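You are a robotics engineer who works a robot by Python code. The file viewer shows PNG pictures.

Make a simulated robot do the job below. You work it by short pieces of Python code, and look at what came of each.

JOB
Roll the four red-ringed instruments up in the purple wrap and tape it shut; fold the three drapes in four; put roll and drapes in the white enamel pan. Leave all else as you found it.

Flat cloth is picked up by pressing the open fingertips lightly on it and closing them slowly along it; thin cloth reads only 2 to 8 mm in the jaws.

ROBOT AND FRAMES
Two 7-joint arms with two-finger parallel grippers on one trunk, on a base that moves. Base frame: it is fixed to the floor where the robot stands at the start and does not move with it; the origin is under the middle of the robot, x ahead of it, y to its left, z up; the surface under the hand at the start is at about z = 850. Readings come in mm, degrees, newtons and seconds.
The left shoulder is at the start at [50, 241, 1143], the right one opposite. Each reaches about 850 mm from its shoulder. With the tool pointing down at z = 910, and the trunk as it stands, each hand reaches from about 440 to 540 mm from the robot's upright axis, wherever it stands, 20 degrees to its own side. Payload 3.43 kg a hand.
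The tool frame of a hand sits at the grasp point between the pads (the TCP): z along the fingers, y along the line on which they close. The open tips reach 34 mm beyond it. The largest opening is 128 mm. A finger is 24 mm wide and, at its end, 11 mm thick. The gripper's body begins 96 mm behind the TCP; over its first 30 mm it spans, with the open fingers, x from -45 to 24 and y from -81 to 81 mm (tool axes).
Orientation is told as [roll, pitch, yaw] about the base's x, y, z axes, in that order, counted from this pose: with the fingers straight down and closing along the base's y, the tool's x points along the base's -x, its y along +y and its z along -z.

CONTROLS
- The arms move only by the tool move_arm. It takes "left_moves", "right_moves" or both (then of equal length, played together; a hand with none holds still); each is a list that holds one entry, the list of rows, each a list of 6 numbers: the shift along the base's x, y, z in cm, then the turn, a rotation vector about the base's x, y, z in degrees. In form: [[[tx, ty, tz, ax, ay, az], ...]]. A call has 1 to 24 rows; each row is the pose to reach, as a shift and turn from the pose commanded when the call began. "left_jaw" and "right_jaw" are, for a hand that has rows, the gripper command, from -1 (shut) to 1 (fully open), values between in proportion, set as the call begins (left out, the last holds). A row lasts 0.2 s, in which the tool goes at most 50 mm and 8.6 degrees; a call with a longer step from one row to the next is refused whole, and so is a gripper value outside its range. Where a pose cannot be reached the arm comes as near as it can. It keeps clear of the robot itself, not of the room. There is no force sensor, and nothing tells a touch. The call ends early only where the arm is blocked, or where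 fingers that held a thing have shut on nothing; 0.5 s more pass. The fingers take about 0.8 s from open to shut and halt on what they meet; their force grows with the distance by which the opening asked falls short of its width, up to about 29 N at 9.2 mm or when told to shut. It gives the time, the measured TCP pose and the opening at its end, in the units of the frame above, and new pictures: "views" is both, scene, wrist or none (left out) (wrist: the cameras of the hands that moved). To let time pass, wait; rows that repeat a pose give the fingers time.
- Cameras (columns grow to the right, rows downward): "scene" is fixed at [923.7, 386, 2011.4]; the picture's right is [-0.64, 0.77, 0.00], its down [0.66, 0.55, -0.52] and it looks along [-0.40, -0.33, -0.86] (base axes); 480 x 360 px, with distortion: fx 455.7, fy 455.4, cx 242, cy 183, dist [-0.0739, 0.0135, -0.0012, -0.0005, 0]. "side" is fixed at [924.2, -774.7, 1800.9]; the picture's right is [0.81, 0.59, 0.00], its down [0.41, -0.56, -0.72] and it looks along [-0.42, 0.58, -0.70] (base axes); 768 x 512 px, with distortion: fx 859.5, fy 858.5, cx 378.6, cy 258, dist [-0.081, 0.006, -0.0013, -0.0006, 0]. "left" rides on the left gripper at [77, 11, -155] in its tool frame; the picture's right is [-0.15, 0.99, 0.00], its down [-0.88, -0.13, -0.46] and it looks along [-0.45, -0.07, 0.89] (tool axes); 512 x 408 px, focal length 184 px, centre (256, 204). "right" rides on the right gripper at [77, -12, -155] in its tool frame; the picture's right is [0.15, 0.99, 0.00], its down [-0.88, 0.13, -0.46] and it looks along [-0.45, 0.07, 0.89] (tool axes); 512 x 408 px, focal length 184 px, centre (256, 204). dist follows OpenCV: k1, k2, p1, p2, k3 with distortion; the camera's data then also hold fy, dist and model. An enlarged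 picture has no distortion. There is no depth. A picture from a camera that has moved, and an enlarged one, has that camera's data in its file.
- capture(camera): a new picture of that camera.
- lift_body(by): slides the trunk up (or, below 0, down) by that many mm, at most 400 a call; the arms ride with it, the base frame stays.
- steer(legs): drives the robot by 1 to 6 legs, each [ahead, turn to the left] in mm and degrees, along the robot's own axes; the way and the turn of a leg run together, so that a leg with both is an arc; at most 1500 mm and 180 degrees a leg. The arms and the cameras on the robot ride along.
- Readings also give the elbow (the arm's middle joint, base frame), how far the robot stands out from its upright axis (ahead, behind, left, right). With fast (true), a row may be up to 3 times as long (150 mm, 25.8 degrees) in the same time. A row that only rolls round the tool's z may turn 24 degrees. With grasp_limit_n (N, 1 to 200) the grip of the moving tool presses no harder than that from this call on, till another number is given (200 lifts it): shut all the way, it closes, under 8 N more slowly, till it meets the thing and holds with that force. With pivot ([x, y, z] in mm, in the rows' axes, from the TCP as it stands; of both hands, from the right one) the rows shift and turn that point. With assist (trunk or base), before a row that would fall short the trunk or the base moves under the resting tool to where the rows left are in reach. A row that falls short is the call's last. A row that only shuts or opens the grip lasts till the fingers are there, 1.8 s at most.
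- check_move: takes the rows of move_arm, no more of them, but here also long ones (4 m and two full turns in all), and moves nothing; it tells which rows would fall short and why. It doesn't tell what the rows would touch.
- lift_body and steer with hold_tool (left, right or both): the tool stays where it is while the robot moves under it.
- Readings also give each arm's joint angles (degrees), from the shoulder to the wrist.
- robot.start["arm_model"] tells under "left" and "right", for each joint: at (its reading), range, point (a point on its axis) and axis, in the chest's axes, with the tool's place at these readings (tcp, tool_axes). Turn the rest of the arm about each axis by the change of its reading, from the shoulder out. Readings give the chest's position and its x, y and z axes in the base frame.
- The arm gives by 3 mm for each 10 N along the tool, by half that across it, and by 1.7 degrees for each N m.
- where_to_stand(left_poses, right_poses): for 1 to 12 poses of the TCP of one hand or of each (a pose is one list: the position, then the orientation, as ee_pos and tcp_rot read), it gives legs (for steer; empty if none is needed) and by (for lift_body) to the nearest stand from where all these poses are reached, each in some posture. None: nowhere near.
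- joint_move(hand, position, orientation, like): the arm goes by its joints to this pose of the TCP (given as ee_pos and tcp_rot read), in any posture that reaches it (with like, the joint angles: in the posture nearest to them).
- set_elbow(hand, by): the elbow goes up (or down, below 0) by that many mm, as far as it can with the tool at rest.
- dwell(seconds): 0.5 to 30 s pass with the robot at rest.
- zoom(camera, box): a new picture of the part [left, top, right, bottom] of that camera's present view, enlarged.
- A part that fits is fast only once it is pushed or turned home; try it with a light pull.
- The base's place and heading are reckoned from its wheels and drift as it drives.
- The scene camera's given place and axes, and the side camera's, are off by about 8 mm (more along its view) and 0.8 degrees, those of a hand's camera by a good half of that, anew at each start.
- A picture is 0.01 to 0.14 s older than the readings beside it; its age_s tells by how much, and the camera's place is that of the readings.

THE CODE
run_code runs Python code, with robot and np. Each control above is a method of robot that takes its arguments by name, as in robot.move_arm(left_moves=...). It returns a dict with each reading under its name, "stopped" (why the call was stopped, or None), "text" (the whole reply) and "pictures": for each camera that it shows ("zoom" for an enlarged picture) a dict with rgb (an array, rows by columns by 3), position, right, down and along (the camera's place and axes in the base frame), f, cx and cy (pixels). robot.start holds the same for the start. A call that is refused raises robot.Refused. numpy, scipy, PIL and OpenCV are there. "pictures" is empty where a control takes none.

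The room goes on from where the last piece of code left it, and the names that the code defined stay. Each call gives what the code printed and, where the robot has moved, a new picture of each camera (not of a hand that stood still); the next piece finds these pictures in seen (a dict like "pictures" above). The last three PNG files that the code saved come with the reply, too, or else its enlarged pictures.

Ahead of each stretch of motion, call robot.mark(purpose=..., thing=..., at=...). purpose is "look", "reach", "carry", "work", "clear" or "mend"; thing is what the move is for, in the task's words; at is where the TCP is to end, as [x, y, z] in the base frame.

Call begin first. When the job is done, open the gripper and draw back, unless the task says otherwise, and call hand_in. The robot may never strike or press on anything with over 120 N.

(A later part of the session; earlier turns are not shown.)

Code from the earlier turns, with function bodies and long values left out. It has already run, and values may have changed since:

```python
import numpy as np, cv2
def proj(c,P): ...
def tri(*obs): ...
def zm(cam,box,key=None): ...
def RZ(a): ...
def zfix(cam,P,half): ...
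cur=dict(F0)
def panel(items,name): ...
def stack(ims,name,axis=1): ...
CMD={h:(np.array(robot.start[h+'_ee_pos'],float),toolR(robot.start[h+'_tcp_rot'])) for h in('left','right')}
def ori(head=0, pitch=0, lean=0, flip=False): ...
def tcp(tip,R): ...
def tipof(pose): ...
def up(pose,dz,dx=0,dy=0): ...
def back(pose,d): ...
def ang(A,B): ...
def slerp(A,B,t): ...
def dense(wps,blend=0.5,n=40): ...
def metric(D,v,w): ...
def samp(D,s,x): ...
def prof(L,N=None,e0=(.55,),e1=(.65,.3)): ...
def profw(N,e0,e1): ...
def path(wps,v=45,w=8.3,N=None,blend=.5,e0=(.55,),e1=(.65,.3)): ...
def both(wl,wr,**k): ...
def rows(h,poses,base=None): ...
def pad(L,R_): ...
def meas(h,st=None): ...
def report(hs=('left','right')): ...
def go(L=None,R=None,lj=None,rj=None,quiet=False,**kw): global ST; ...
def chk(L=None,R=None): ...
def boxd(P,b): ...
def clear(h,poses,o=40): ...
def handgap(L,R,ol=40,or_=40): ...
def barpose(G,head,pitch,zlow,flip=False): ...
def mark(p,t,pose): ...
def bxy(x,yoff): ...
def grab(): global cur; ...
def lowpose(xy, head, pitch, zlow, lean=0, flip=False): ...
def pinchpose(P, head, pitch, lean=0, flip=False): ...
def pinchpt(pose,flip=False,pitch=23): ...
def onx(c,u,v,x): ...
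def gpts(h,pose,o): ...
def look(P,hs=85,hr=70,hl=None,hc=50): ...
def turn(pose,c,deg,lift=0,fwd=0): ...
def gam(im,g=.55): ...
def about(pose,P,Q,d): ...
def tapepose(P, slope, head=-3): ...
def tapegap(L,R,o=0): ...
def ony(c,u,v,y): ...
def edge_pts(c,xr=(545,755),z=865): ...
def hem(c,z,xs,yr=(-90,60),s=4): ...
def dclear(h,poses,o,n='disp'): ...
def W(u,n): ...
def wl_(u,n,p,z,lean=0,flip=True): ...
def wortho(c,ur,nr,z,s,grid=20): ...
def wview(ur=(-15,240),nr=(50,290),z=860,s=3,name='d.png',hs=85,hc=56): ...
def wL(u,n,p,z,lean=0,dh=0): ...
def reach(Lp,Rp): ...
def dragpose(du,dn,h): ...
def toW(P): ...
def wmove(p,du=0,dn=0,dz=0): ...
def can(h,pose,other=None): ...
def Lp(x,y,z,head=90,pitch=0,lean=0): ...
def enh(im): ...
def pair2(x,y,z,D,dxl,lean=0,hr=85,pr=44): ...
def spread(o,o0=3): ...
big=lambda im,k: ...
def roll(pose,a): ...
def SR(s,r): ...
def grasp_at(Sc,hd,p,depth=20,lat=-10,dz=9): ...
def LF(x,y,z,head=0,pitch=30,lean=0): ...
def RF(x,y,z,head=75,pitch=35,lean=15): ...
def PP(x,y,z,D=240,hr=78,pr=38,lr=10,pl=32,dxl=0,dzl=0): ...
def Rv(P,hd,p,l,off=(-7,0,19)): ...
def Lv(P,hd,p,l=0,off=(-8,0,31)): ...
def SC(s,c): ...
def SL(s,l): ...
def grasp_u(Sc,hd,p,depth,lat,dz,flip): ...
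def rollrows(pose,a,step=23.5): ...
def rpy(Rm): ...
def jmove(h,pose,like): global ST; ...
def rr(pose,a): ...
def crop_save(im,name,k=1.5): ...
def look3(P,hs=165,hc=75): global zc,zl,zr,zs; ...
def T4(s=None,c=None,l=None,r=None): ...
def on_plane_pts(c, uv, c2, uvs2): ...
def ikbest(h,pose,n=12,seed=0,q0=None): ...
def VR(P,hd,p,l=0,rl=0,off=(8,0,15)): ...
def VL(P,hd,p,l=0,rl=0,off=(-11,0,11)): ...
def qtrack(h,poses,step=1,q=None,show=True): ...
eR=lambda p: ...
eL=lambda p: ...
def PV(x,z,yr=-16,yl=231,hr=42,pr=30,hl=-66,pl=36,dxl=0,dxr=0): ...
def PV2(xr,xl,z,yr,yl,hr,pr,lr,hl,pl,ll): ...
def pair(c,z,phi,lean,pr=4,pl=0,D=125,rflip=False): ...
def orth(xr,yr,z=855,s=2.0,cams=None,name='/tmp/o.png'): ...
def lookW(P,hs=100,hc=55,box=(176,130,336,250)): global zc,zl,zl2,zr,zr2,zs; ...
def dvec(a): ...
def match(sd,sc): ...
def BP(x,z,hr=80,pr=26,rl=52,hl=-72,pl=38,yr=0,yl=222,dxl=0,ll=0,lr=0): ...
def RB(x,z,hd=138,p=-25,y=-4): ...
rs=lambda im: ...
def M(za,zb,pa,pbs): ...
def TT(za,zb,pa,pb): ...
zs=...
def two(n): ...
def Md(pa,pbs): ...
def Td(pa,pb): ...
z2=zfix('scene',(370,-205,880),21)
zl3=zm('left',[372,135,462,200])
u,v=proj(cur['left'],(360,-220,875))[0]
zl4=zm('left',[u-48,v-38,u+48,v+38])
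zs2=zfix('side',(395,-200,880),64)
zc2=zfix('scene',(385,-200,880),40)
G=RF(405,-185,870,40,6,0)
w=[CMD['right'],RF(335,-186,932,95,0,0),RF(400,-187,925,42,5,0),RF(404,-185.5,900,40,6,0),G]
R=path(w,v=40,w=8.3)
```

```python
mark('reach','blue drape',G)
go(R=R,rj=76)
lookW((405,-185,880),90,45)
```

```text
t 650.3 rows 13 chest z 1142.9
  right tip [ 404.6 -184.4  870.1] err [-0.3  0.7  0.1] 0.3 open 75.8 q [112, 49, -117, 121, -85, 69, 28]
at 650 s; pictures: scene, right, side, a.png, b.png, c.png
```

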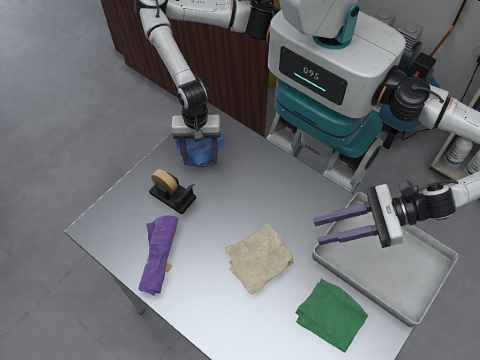

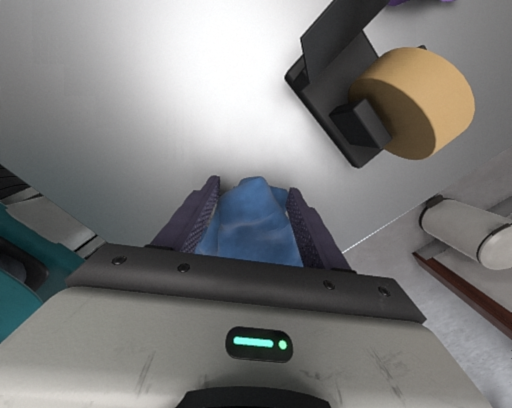

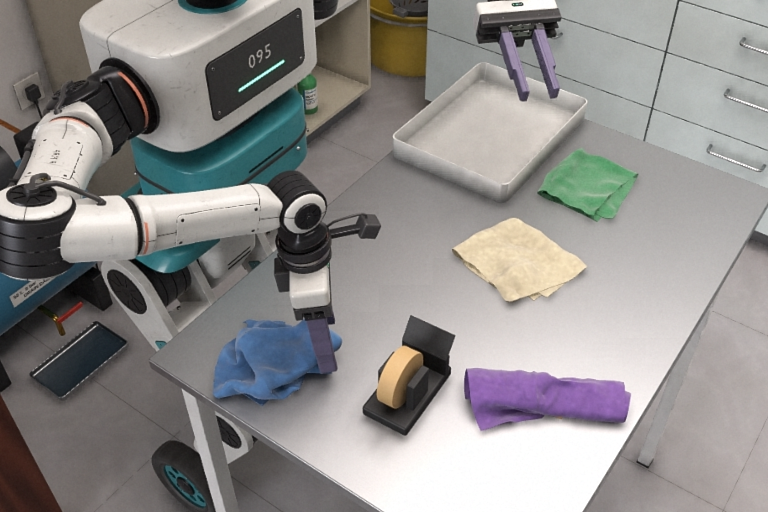

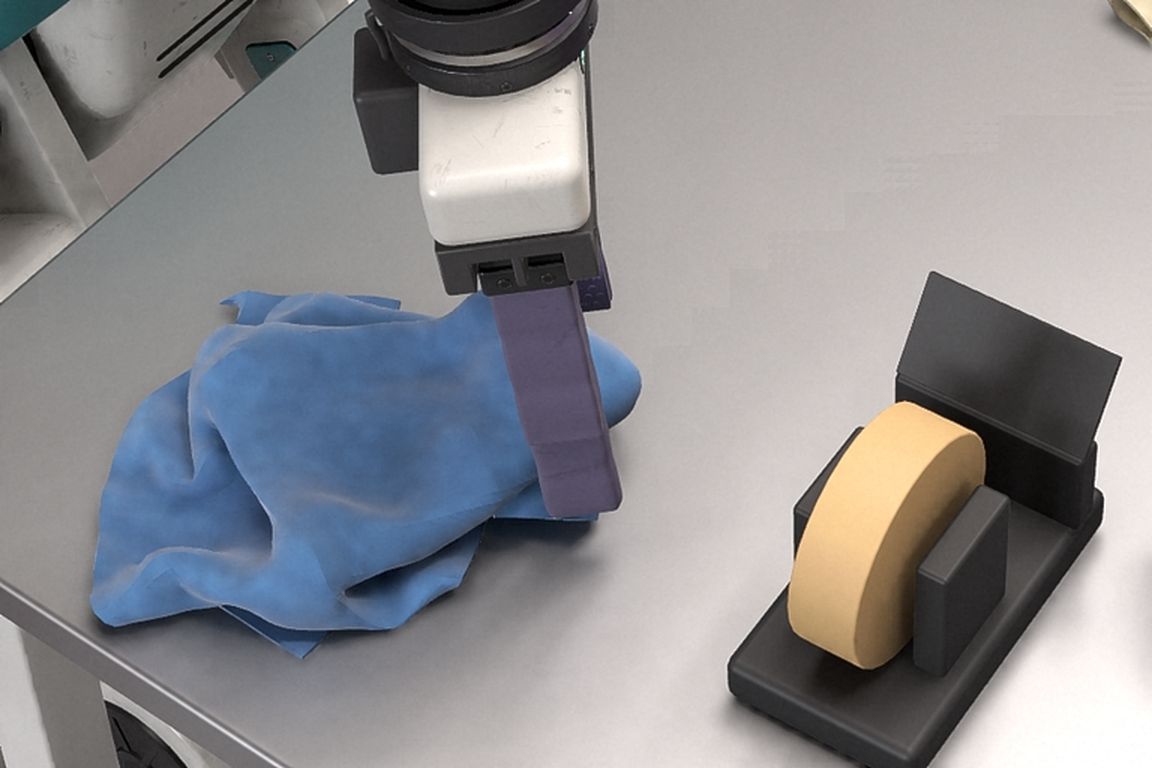

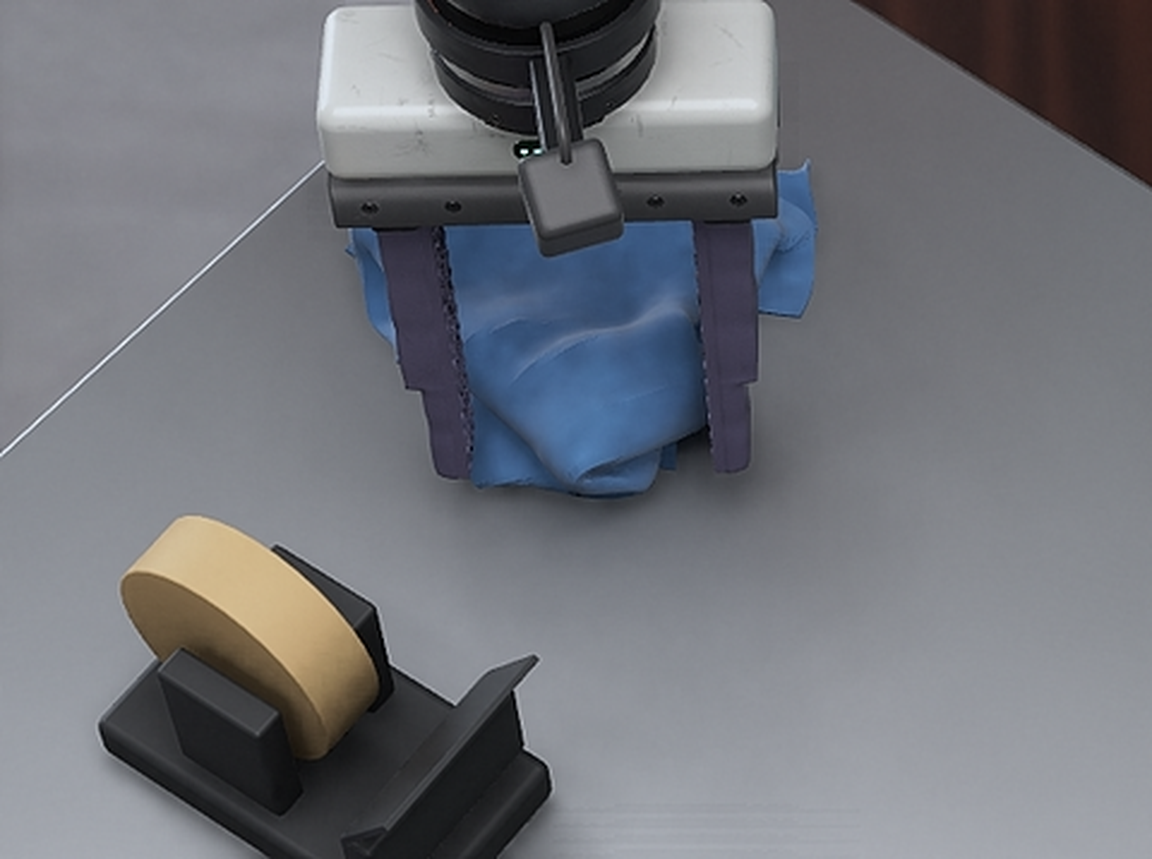

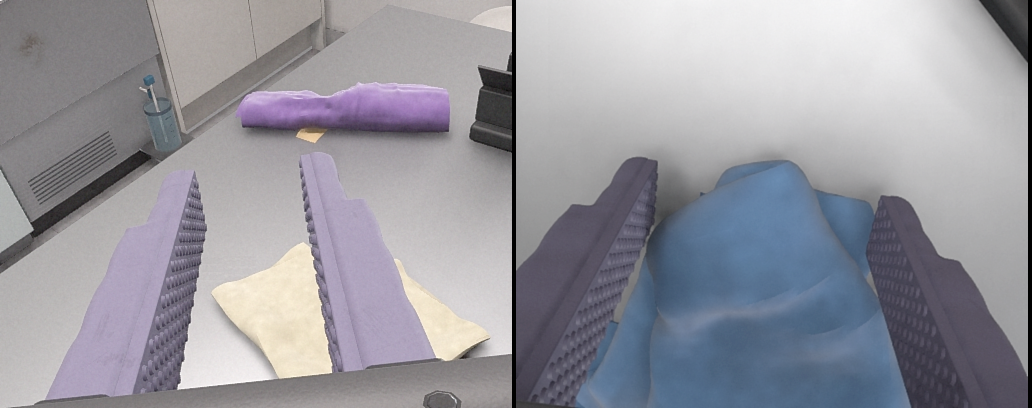

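```python
go(rj=0,grasp_limit_n=14)
lookW((405,-185,880),90,45)
```

```text
t 653.6 rows 1 chest z 1142.9
  right tip [ 404.8 -184.4  870.1] err [-0.2  0.7  0.1] 0.2 open 8.9 q [112, 49, -117, 121, -85, 69, 28]
at 654 s; pictures: scene, right, side, a.png, b.png, c.png
```

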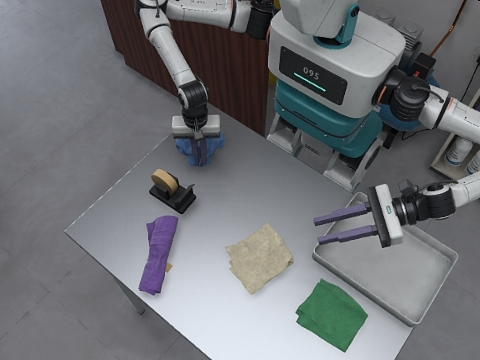

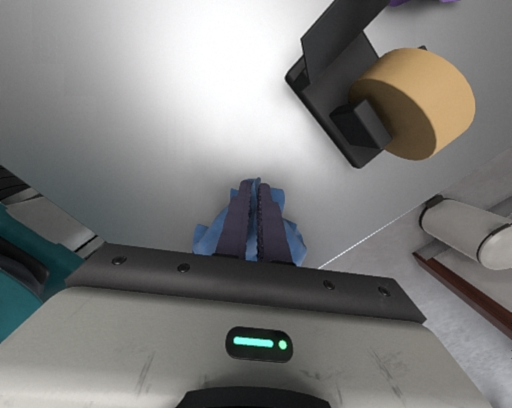

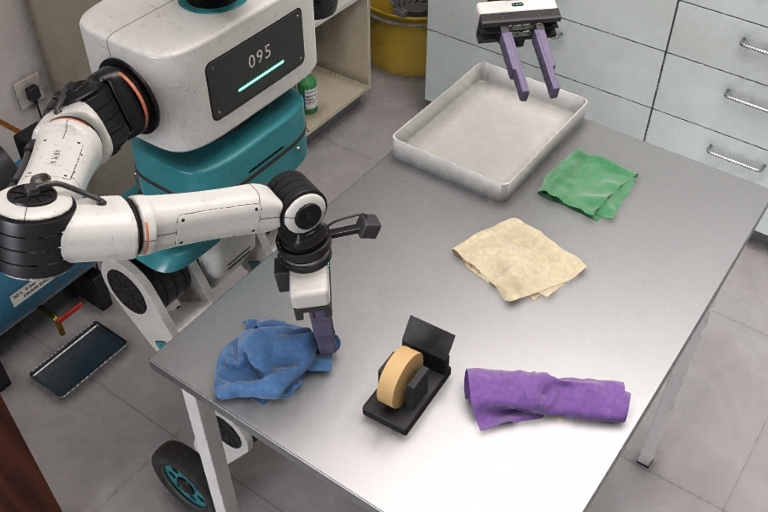

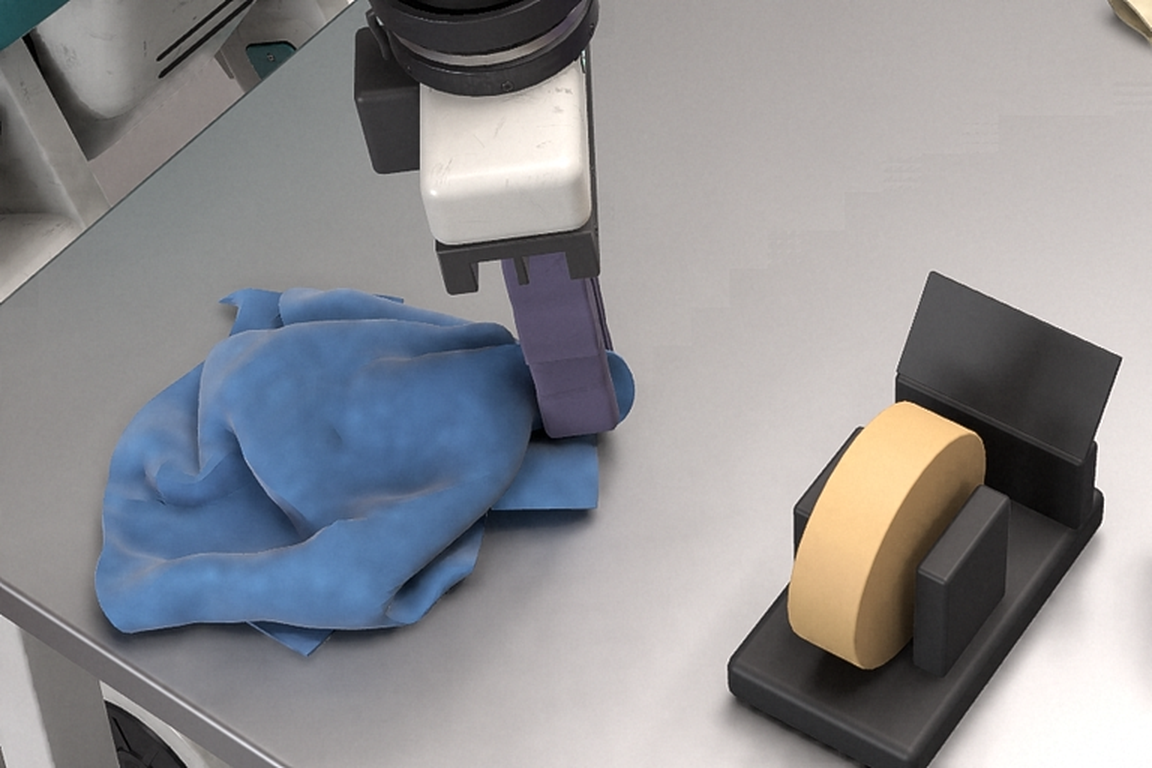

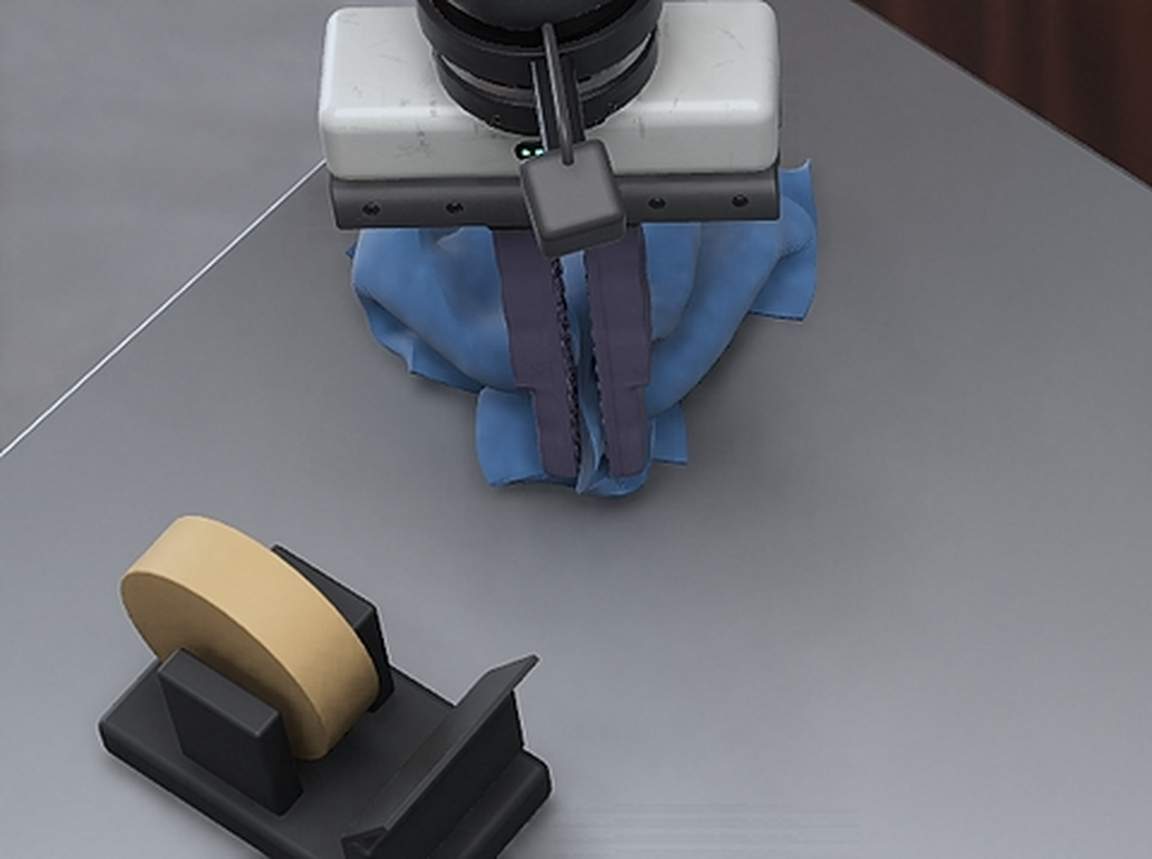

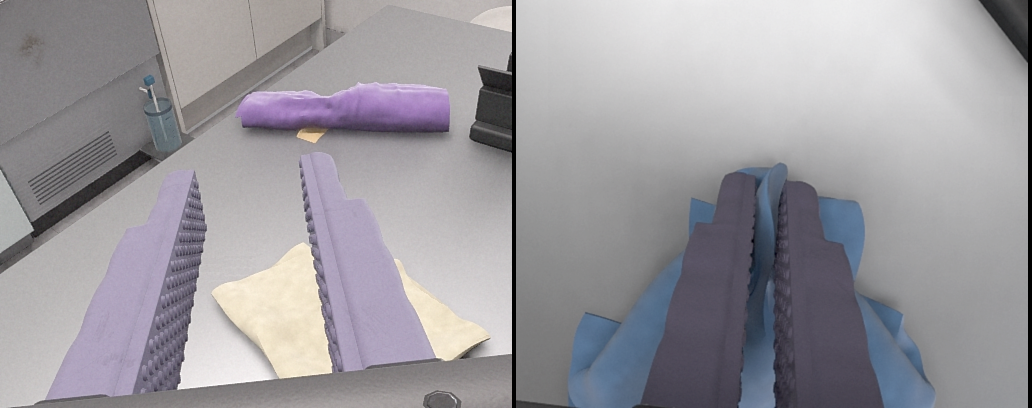

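```python
E=RF(535,45,1290,40,68,0)
w=[CMD['right'],RF(400,-175,1000,40,18,0),RF(415,-120,1190,40,48,0),RF(470,-30,1282,40,64,0),E]
R=path(w,v=42,w=8,e1=(.7,.45,.2))
t=chk(R=R); qtrack('right',R,4)
if 'every row' in t:
    mark('carry','blue drape',E)
    go(R=R); robot.dwell(seconds=1.0)
    look3((535,45,1130),190,95)
```

```text
chk 15 every row is in reach
   [115, 51, -115, 123, -84, 70, 28] 0.0 0.0 [243.0, -471.0, 1222.0]
   [131, 61, -101, 128, -72, 73, 28] 0.0 0.0 [178.0, -503.0, 1249.0]
   [139, 58, -91, 123, -74, 62, 36] 0.0 0.0 [170.0, -493.0, 1279.0]
   [136, 37, -94, 109, -92, 47, 49] 0.0 0.0 [232.0, -413.0, 1327.0]
   [134, 33, -95, 105, -95, 45, 50] 0.1 0.0 [245.0, -394.0, 1330.0]
t 657.0 rows 15 chest z 1142.4
  right tip [ 535.4   45.4 1290.3] err [0.3 0.5 0.4] 0.2 open 8.9 q [134, 33, -95, 104, -95, 46, 50]
at 658 s; pictures: scene, right, side, a.png, b.png, c.png
```

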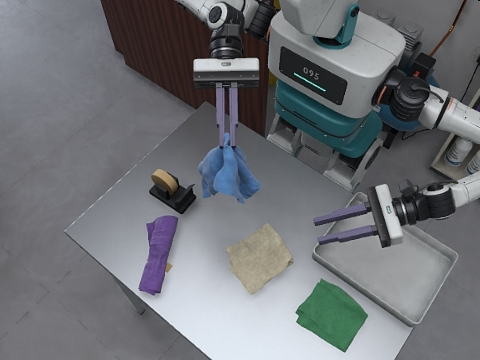

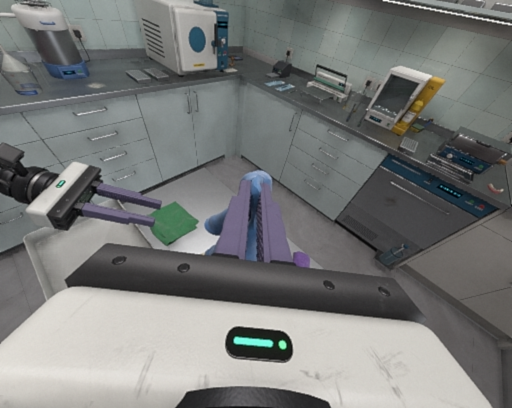

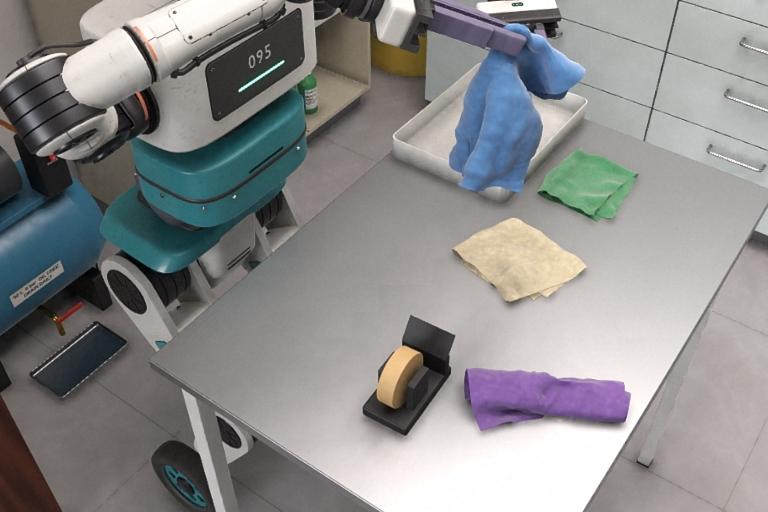

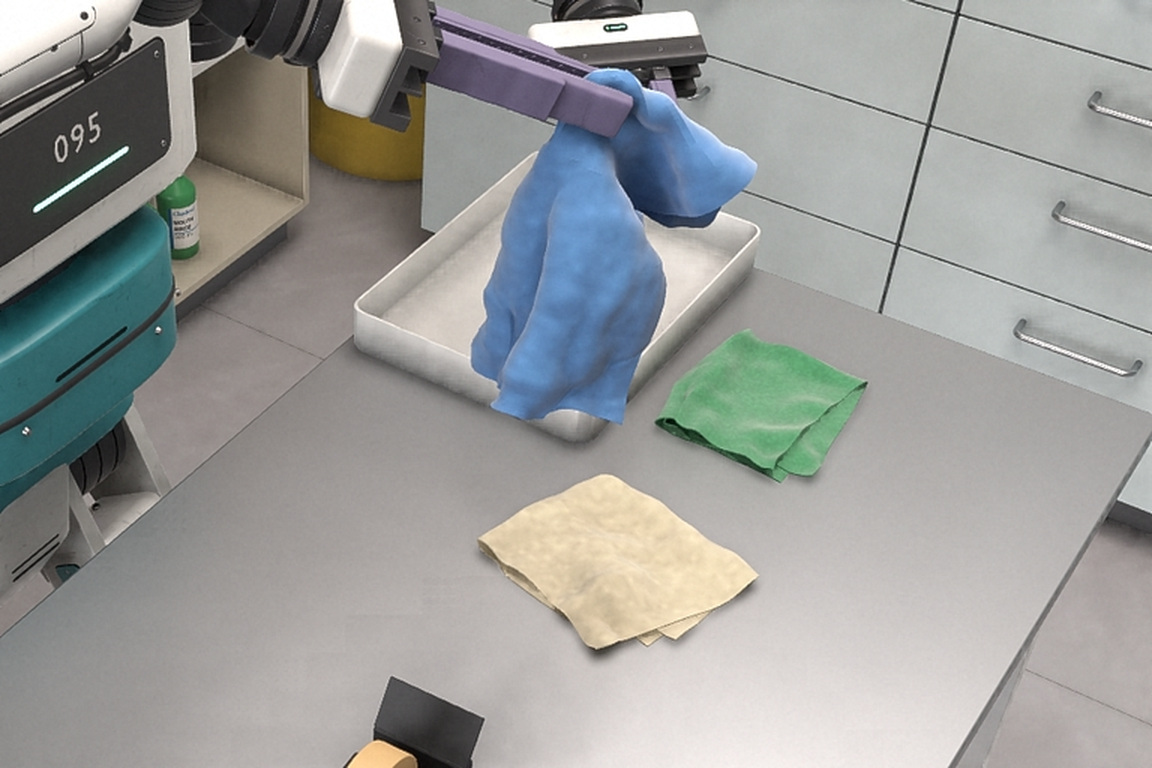

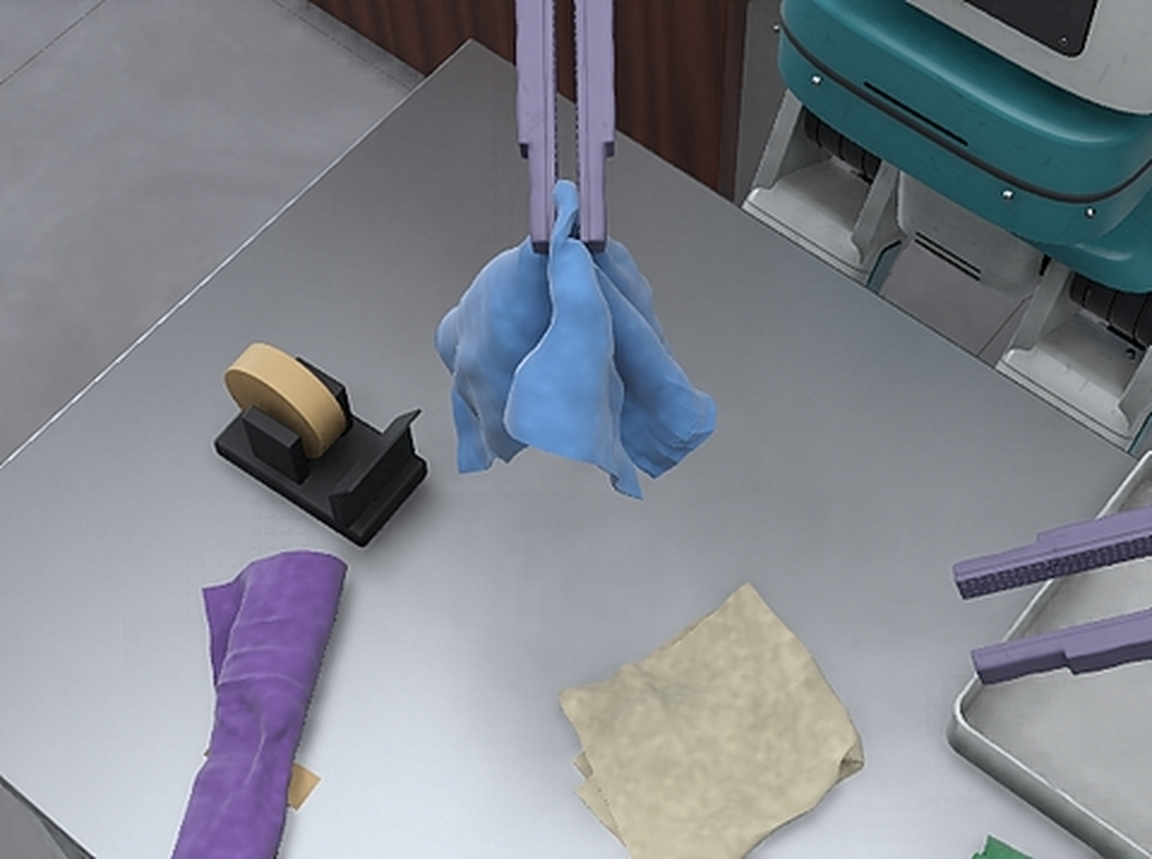

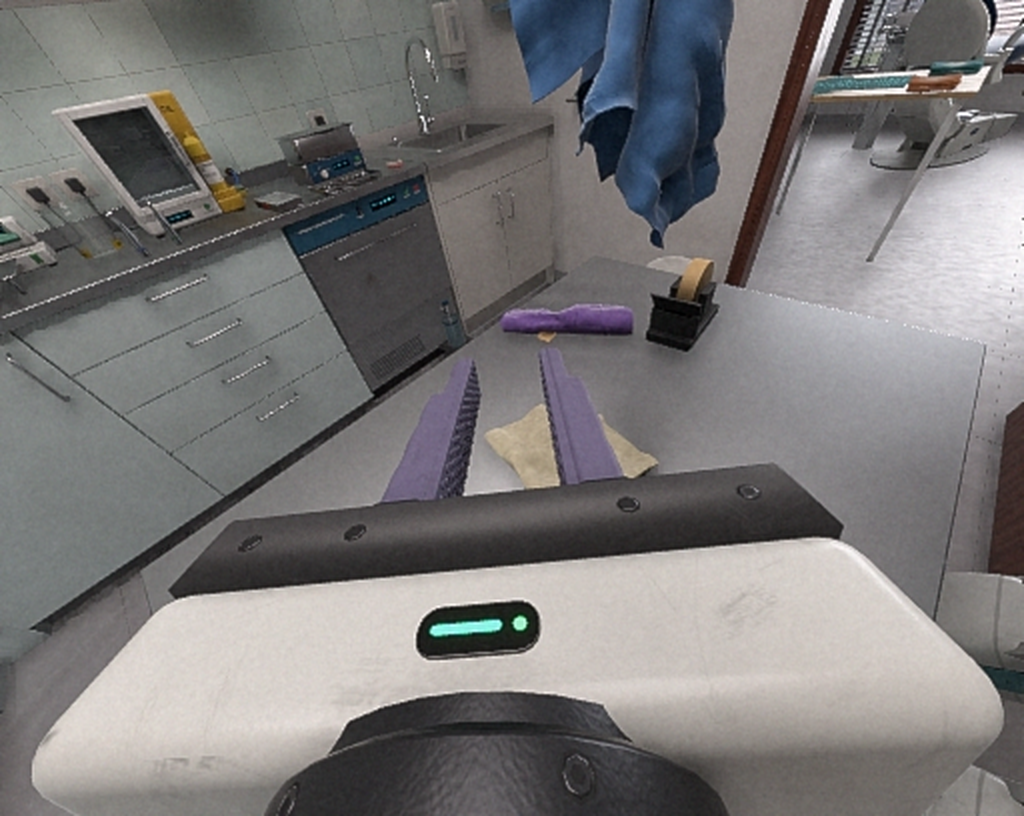

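```python
print(T4(c=(642,497),l=(533,102)))
P1=T4(c=(642,497),l=(533,102))[0]
print(proj(zs,P1)*1.5)
zl5=zm('left',[236,0,396,128]); crop_save(gam(zl5['rgb'],.7),'/tmp/c.png',2)
zs2=zfix('side',(560,70,1210),90); crop_save(zs2['rgb'],'/tmp/a.png',1.5)
zc2=zfix('scene',(560,70,1210),48); crop_save(zc2['rgb'],'/tmp/b.png',2.4)
```

```text
(array([ 567.8,  111.1, 1184.1]), array([0.9, 0.9]))
[[703.22250218 228.08520131]]
at 658 s; pictures: c.png, a.png, b.png
```

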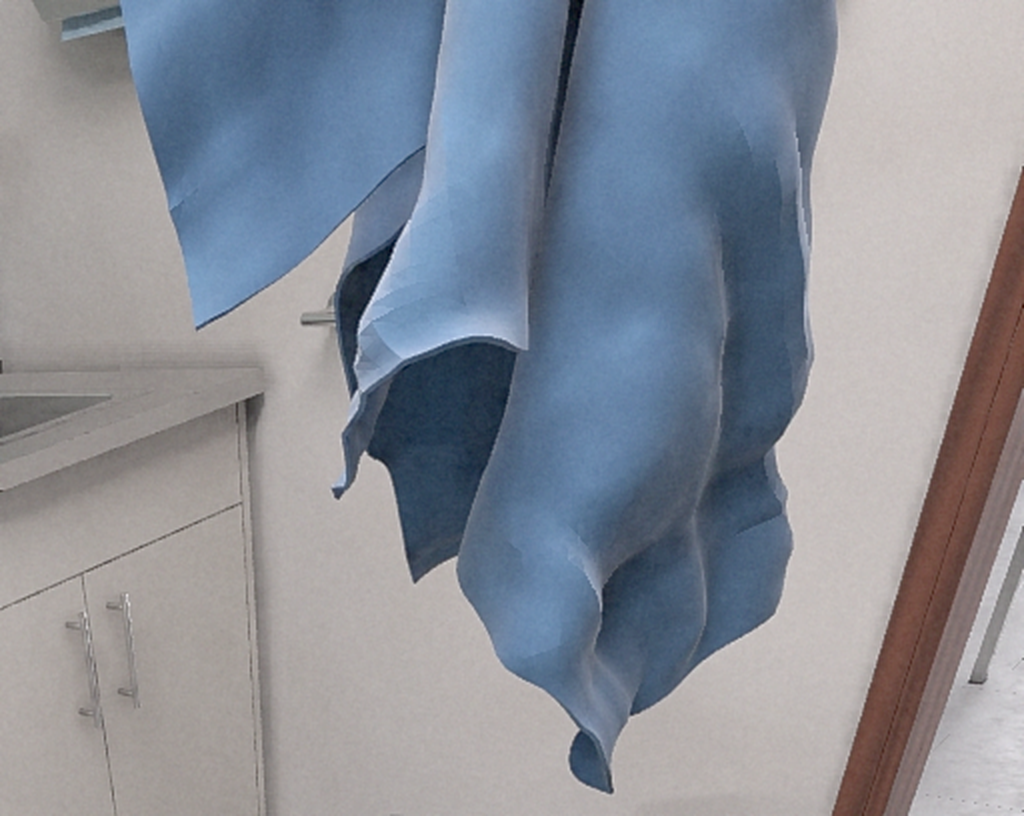

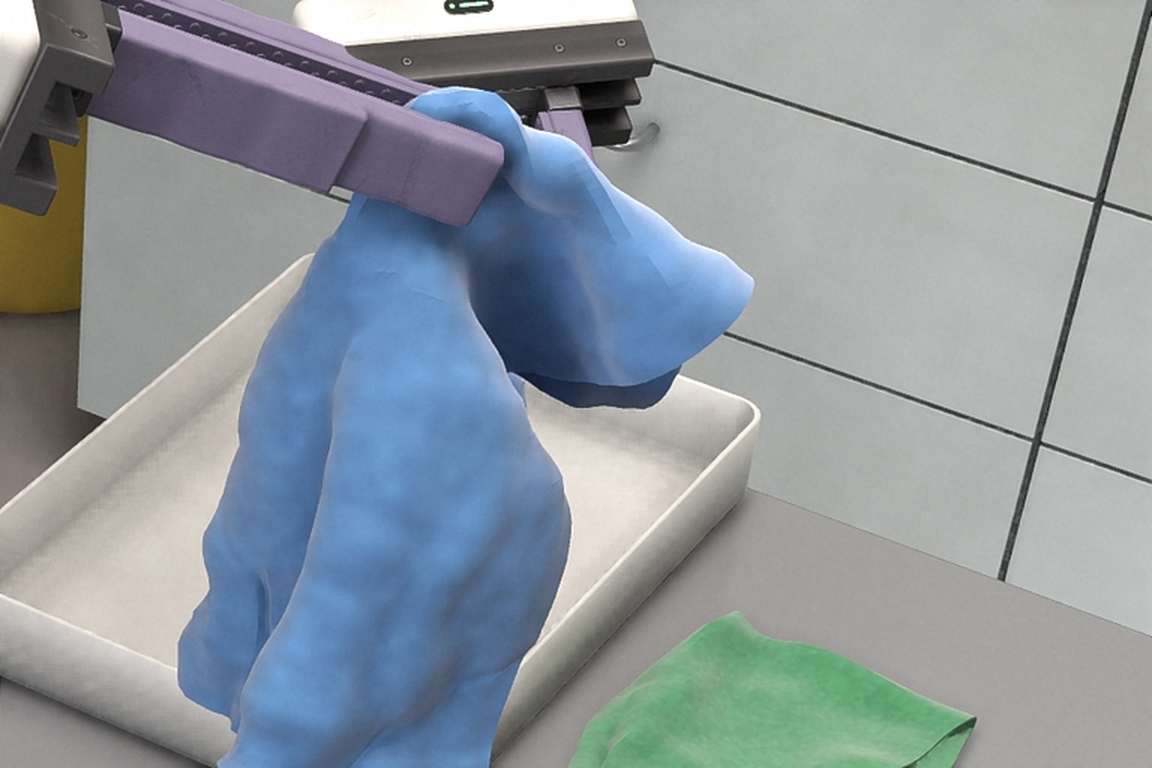

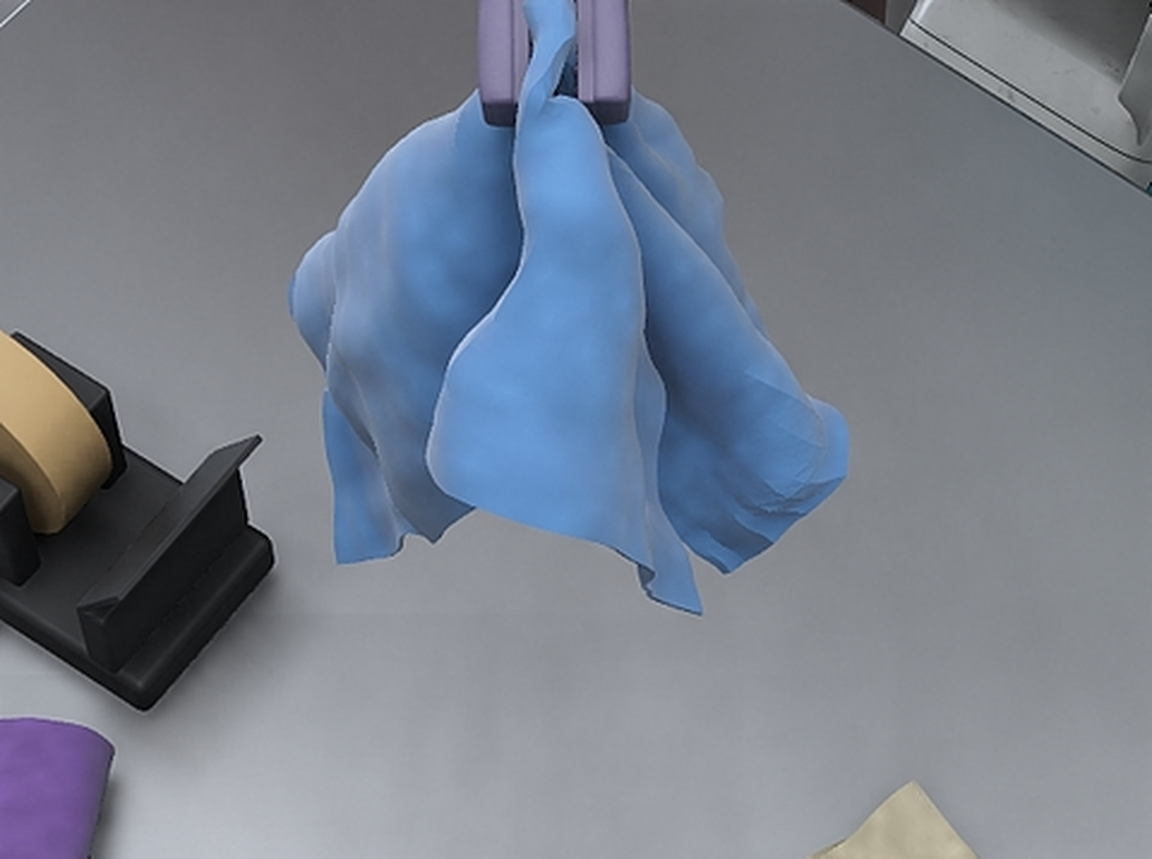

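```python
def edge_match(cA,ptsA,cB,polyB):
    # for each pixel in A find best match along polyline in B
    polyB=np.array(polyB,float); D=np.concatenate([np.linspace(polyB[i],polyB[i+1],30) for i in range(len(polyB)-1)])
    for a in ptsA:
        r=[tri((cA,*a),(cB,*d)) for d in D]; e=np.array([x[1][0] for x in r])
        idx=[i for i in range(len(e)) if e[i]<=1.3 and e[i]==e[max(0,i-12):i+13].min()]
        print(np.round(a,0),[(r[i][0].tolist(),float(e[i])) for i in idx[:1]+idx[-1:]], 'min',e.min())
print('A',tri((zl5,197/2,327/2),(zc2,702/2.4,613/2.4)))
fr=np.array([(702,613),(648,598),(655,575),(640,565),(610,545),(520,520),(440,490)])/2.4
edge_match(zl5,np.array([(187,265),(170,208),(145,110),(125,5)])/2,zc2,fr)
bk=np.array([(702,613),(690,560),(665,520),(657,480),(665,400)])/2.4
edge_match(zl5,np.array([(250,297),(300,262),(355,208),(425,148)])/2,zc2,bk)
print('B',tri((zl5,338/2,495/2),(zc2,725/2.4,572/2.4)))
print('C',tri((zl5,415/2,580/2),(zc2,337/2.4,562/2.4),(zs,623/1.5,422/1.5)))
for P,hd in (((530,20,1290),90),((530,0,1380),90),((500,20,1380),100),((480,20,1380),110),((530,-20,1400),90),((500,-20,1400),100)):
    print(P,hd,can('right',RF(*P,hd,68,0)))
for p in (0,-8):
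    print(can('left',LF(283,136,853.5,-22,p)),can('left',LF(483,146,853.5,-22,p)))
print(robot.start['arm_model']['left'])
```

```text
A (array([ 568.1,  111.5, 1184.3]), array([0.7, 0.7]))
[ 94. 132.] [([574.0, 107.4, 1193.5], 0.0), ([574.2, 107.0, 1193.5], 0.0)] min 0.0
[ 85. 104.] [([579.5, 104.9, 1202.4], 0.0), ([579.5, 104.9, 1202.4], 0.0)] min 0.0
[72. 55.] [([581.1, 108.0, 1217.1], 0.0), ([581.0, 108.0, 1217.2], 0.0)] min 0.0
[62.  2.] [([587.0, 104.2, 1231.8], 0.0), ([587.0, 104.2, 1231.8], 0.0)] min 0.0
[125. 148.] [([561.2, 103.0, 1187.1], 0.0), ([561.2, 103.0, 1187.1], 0.0)] min 0.0
[150. 131.] [([556.7, 91.9, 1190.7], 0.1), ([556.7, 91.7, 1190.7], 0.1)] min 0.1
[178. 104.] [([549.0, 83.3, 1197.3], 0.1), ([549.0, 83.3, 1197.3], 0.1)] min 0.1
[212.  74.] [([537.5, 76.0, 1204.3], 0.0), ([537.5, 76.0, 1204.3], 0.0)] min 0.0
B (array([ 542.3,   98.3, 1152.2]), array([0.8, 0.8]))
C (array([ 581.3,    4.6, 1107.3]), array([1.3, 0.8, 0.8]))
(530, 20, 1290) 90 ok
(530, 0, 1380) 90 ok
(500, 20, 1380) 100 ok
(480, 20, 1380) 110 ok
(530, -20, 1400) 90 ok
(500, -20, 1400) 100 ok
joint 4 at its end (1 is at the shoulder); short by 168.0 mm and 41.0  ok
ok ok
{'at': [119.34, 22.11, -93.41, 89.03, -62.84, 98.08, -111.98], 'range': [[-66.0, 170.0], [-23.0, 147.0], [-147.0, 147.0], [2.0, 144.0], [-164.0, 164.0], [-115.0, 115.0], [-172.0, 172.0]], 'point': [[50.0, 176.8, 0.0], [50.0, 241.2, 0.0], [125.1, 276.1, 42.2], [307.5, 339.3, 143.4], [359.1, 259.0, 165.9], [434.6, 71.6, 194.4], [434.6, 71.7, 139.4]], 'axis': [[0.0, -1.0, 0.0], [-0.49, 0.0, 0.8717], [-0.8076, -0.3763, -0.454], [0.4697, 0.0551, -0.8811], [-0.3702, 0.9183, -0.14], [0.9275, 0.3739, -0.0003], [0.0005, -0.0005, 1.0]], 'slides': [False, False, False, False, False, False, False], 'tcp': [434.5, 71.8, -41.6], 'tool_axes':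 [[-1.0, 0.0005, 0.0005], [0.0005, 1.0, 0.0005], [-0.0005, 0.0005, -1.0]]}
at 658 s; pictures: scene, side
```

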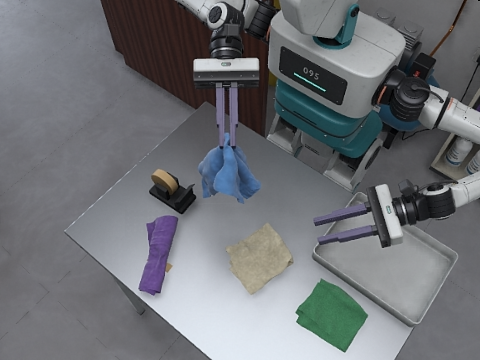

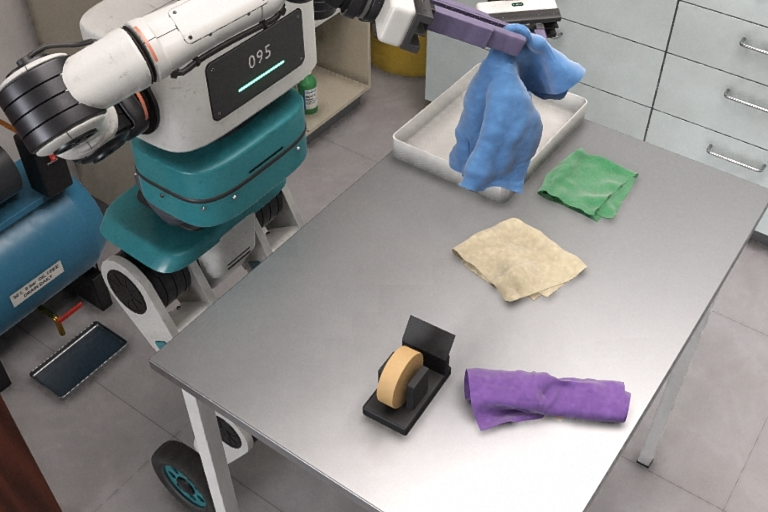

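```python
E=RF(538,0,1398,96,68,0)
wr=[CMD['right'],RF(536,10,1370,72,68,0),E]
S0=LF(475,137,853.6,-22,0); S1=LF(285,45,853.6,-22,0)
wl=[CMD['left'],LF(478,215,1010,-35,42),LF(476,150,905,-23,5),LF(475,138,872,-22,0),S0]
L,R=both(wl,wr,v=42,w=8.2)
chk(L,R); qtrack('left',L,4); q=qtrack('right',R,4); clear('left',L,60); handgap(L,R)
q=qtrack('left',L,100,show=False); qtrack('left',path([S0,S1],v=30),3,q=q)
zc3=zfix('scene',(520,135,855),45); zs3=zfix('side',(520,135,855),85)
orth((400,660),(10,250),z=856,s=2.5,cams=(zs3,zc3))
```

```text
chk 12 right hand would fall short: row 12 (row 12: the arm is stretched; short by 5.0 mm and 3.0 degrees; the last pose is in reach with the trunk moved by 50.0 mm; with assist the robot looks for a place from which the rows are in reach)
   [74, 98, -68, 127, -57, 29, -29] 0.0 0.0 [30.0, 551.0, 1156.0]
   [76, 72, -60, 128, -97, 69, 22] 0.0 0.0 [160.0, 531.0, 1125.0]
   [81, 42, -71, 108, -98, 96, 39] 0.0 0.0 [292.0, 434.0, 1112.0]
   [78, 32, -77, 96, -100, 97, 40] 0.2 0.0 [317.0, 391.0, 1089.0]
   [133, 34, -93, 103, -90, 44, 43] 0.0 0.0 [246.0, -400.0, 1324.0]
   [121, 35, -77, 81, -57, 55, -8] 0.0 0.0 [275.0, -403.0, 1284.0]
   [118, 20, -67, 44, -41, 83, -40] 0.1 0.0 [308.0, -332.0, 1290.0]
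   [127, -3, -64, 5, -42, 110, -62] 76.1 13.4 [291.0, -206.0, 1335.0]
left clear {'fing-table': (3.3, 11), 'fing-beige': (0.0, 10)}
handgap (np.float64(196.0), 8, 'wrist', 'fing')
   [77, 33, -77, 99, -100, 97, 43] 0.0 0.0 [316.0, 391.0, 1088.0]
   [76, 31, -78, 114, -99, 99, 59] 0.0 0.0 [319.0, 383.0, 1079.0]
   [75, 24, -79, 125, -99, 101, 76] 0.0 0.0 [331.0, 351.0, 1069.0]
   [74, 21, -80, 127, -100, 102, 82] 0.1 0.0 [336.0, 336.0, 1065.0]
at 658 s; pictures: scene, side, o.png
```

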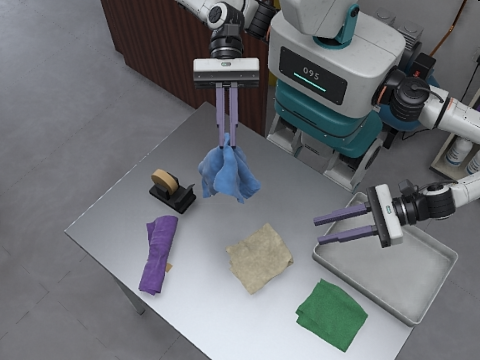

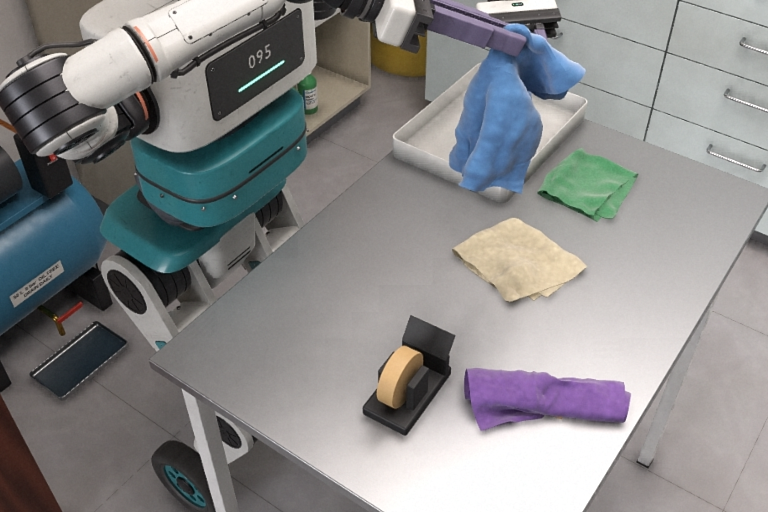

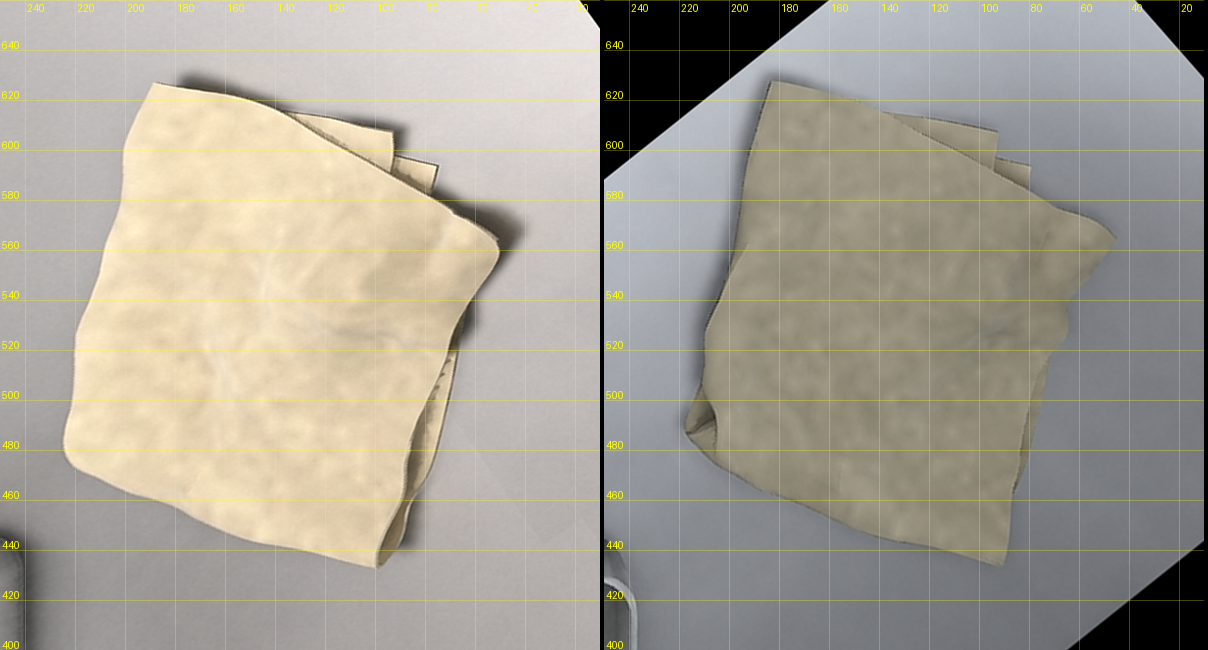

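```python
for P,hd in (((500,10,1375),88),((490,0,1360),92),((480,0,1370),95),((500,-10,1350),90)):
    E=RF(*P,hd,68,0); R=path([CMD['right'],E],v=42,w=6)
    print(P,hd); chk(R=R); qtrack('right',R,100)
for P,hd in (((473,79,1275),-74),((460,70,1260),-68)):
    G=LF(*P,hd,76); print(can('left',G)); qtrack('left',path([CMD['left'],G]),100)
```

```text
(500, 10, 1375) 88
chk 10 every row is in reach
   [133, 34, -93, 103, -91, 44, 43] 0.0 0.0 [246.0, -400.0, 1324.0]
   [116, 26, -66, 58, -40, 79, -36] 0.0 0.0 [303.0, -362.0, 1276.0]
(490, 0, 1360) 92
chk 11 every row is in reach
   [133, 35, -94, 104, -91, 44, 43] 0.0 0.0 [246.0, -401.0, 1323.0]
   [114, 28, -66, 59, -38, 81, -39] 0.2 0.0 [305.0, -370.0, 1264.0]
(480, 0, 1370) 95
chk 11 every row is in reach
   [133, 35, -93, 104, -91, 44, 43] 0.0 0.0 [246.0, -401.0, 1323.0]
   [115, 26, -65, 56, -36, 85, -40] 0.2 0.1 [307.0, -360.0, 1270.0]
(500, -10, 1350) 90
chk 10 every row is in reach
   [133, 35, -93, 104, -91, 44, 43] 0.0 0.0 [246.0, -402.0, 1322.0]
   [113, 30, -67, 61, -38, 80, -39] 0.2 0.1 [303.0, -380.0, 1258.0]
ok
   [78, 97, -71, 125, -46, 30, -40] 0.0 0.0 [35.0, 551.0, 1152.0]
   [95, 59, -59, 103, -46, 54, -27] 0.3 0.0 [220.0, 500.0, 1169.0]
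ok
   [78, 97, -70, 126, -48, 29, -38] 0.0 0.0 [35.0, 551.0, 1153.0]
   [94, 63, -58, 113, -56, 47, -15] 0.3 0.0 [203.0, 511.0, 1164.0]
at 658 s; pictures: scene, side
```

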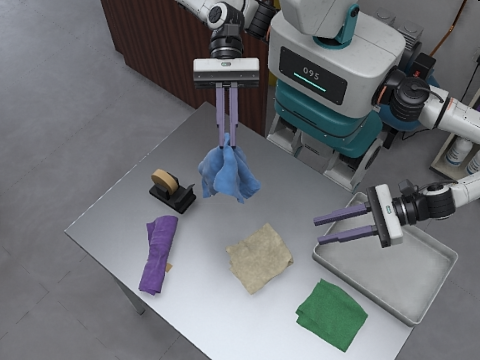

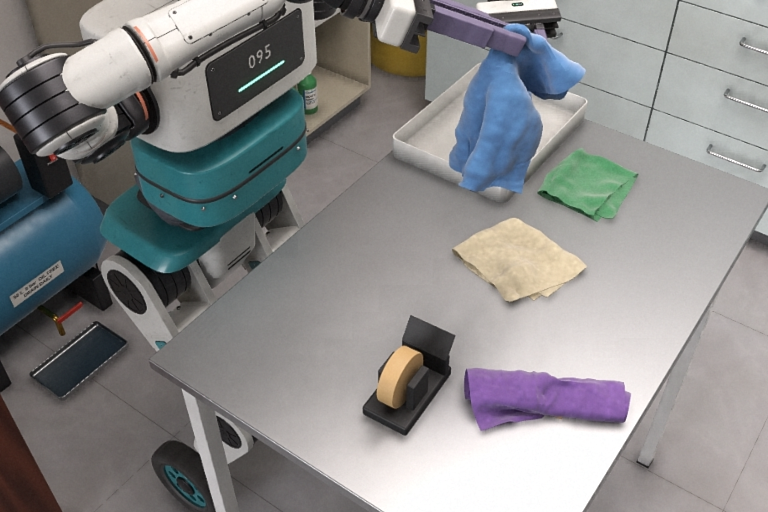

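```python
E=RF(500,2,1375,88,68,0)
wr=[CMD['right'],RF(515,15,1350,66,68,0),E]
S0=LF(476,140,853.8,-18,0); S1=LF(285,45,853.8,-18,0)
wl=[CMD['left'],LF(478,215,1010,-33,42),LF(477,152,905,-19,5),LF(476,141,872,-18,0),S0]
L,R=both(wl,wr,v=40,w=8.0,e1=(.6,.35,.15))
t=chk(L,R); handgap(L,R)
if 'every row' in t:
    mark('reach','beige drape',S0)
    go(L,R,lj=56)
    lookW((476,140,860),100,50)
```

```text
chk 13 every row is in reach
handgap (np.float64(170.8), 9, 'wrist', 'fing')
t 661.4 rows 13 chest z 1142.7
  left tip [476.2 139.9 854.2] err [ 0.3 -0.1  0.4] 0.1 open 55.9 q [80, 33, -80, 96, -98, 96, 44]
  right tip [ 500.1    2.4 1375. ] err [-0.1  0.4 -0.1] 0.4 open 3.3 q [115, 27, -64, 58, -41, 79, -35]
at 662 s; pictures: scene, right, left, side, a.png, b.png, c.png
```

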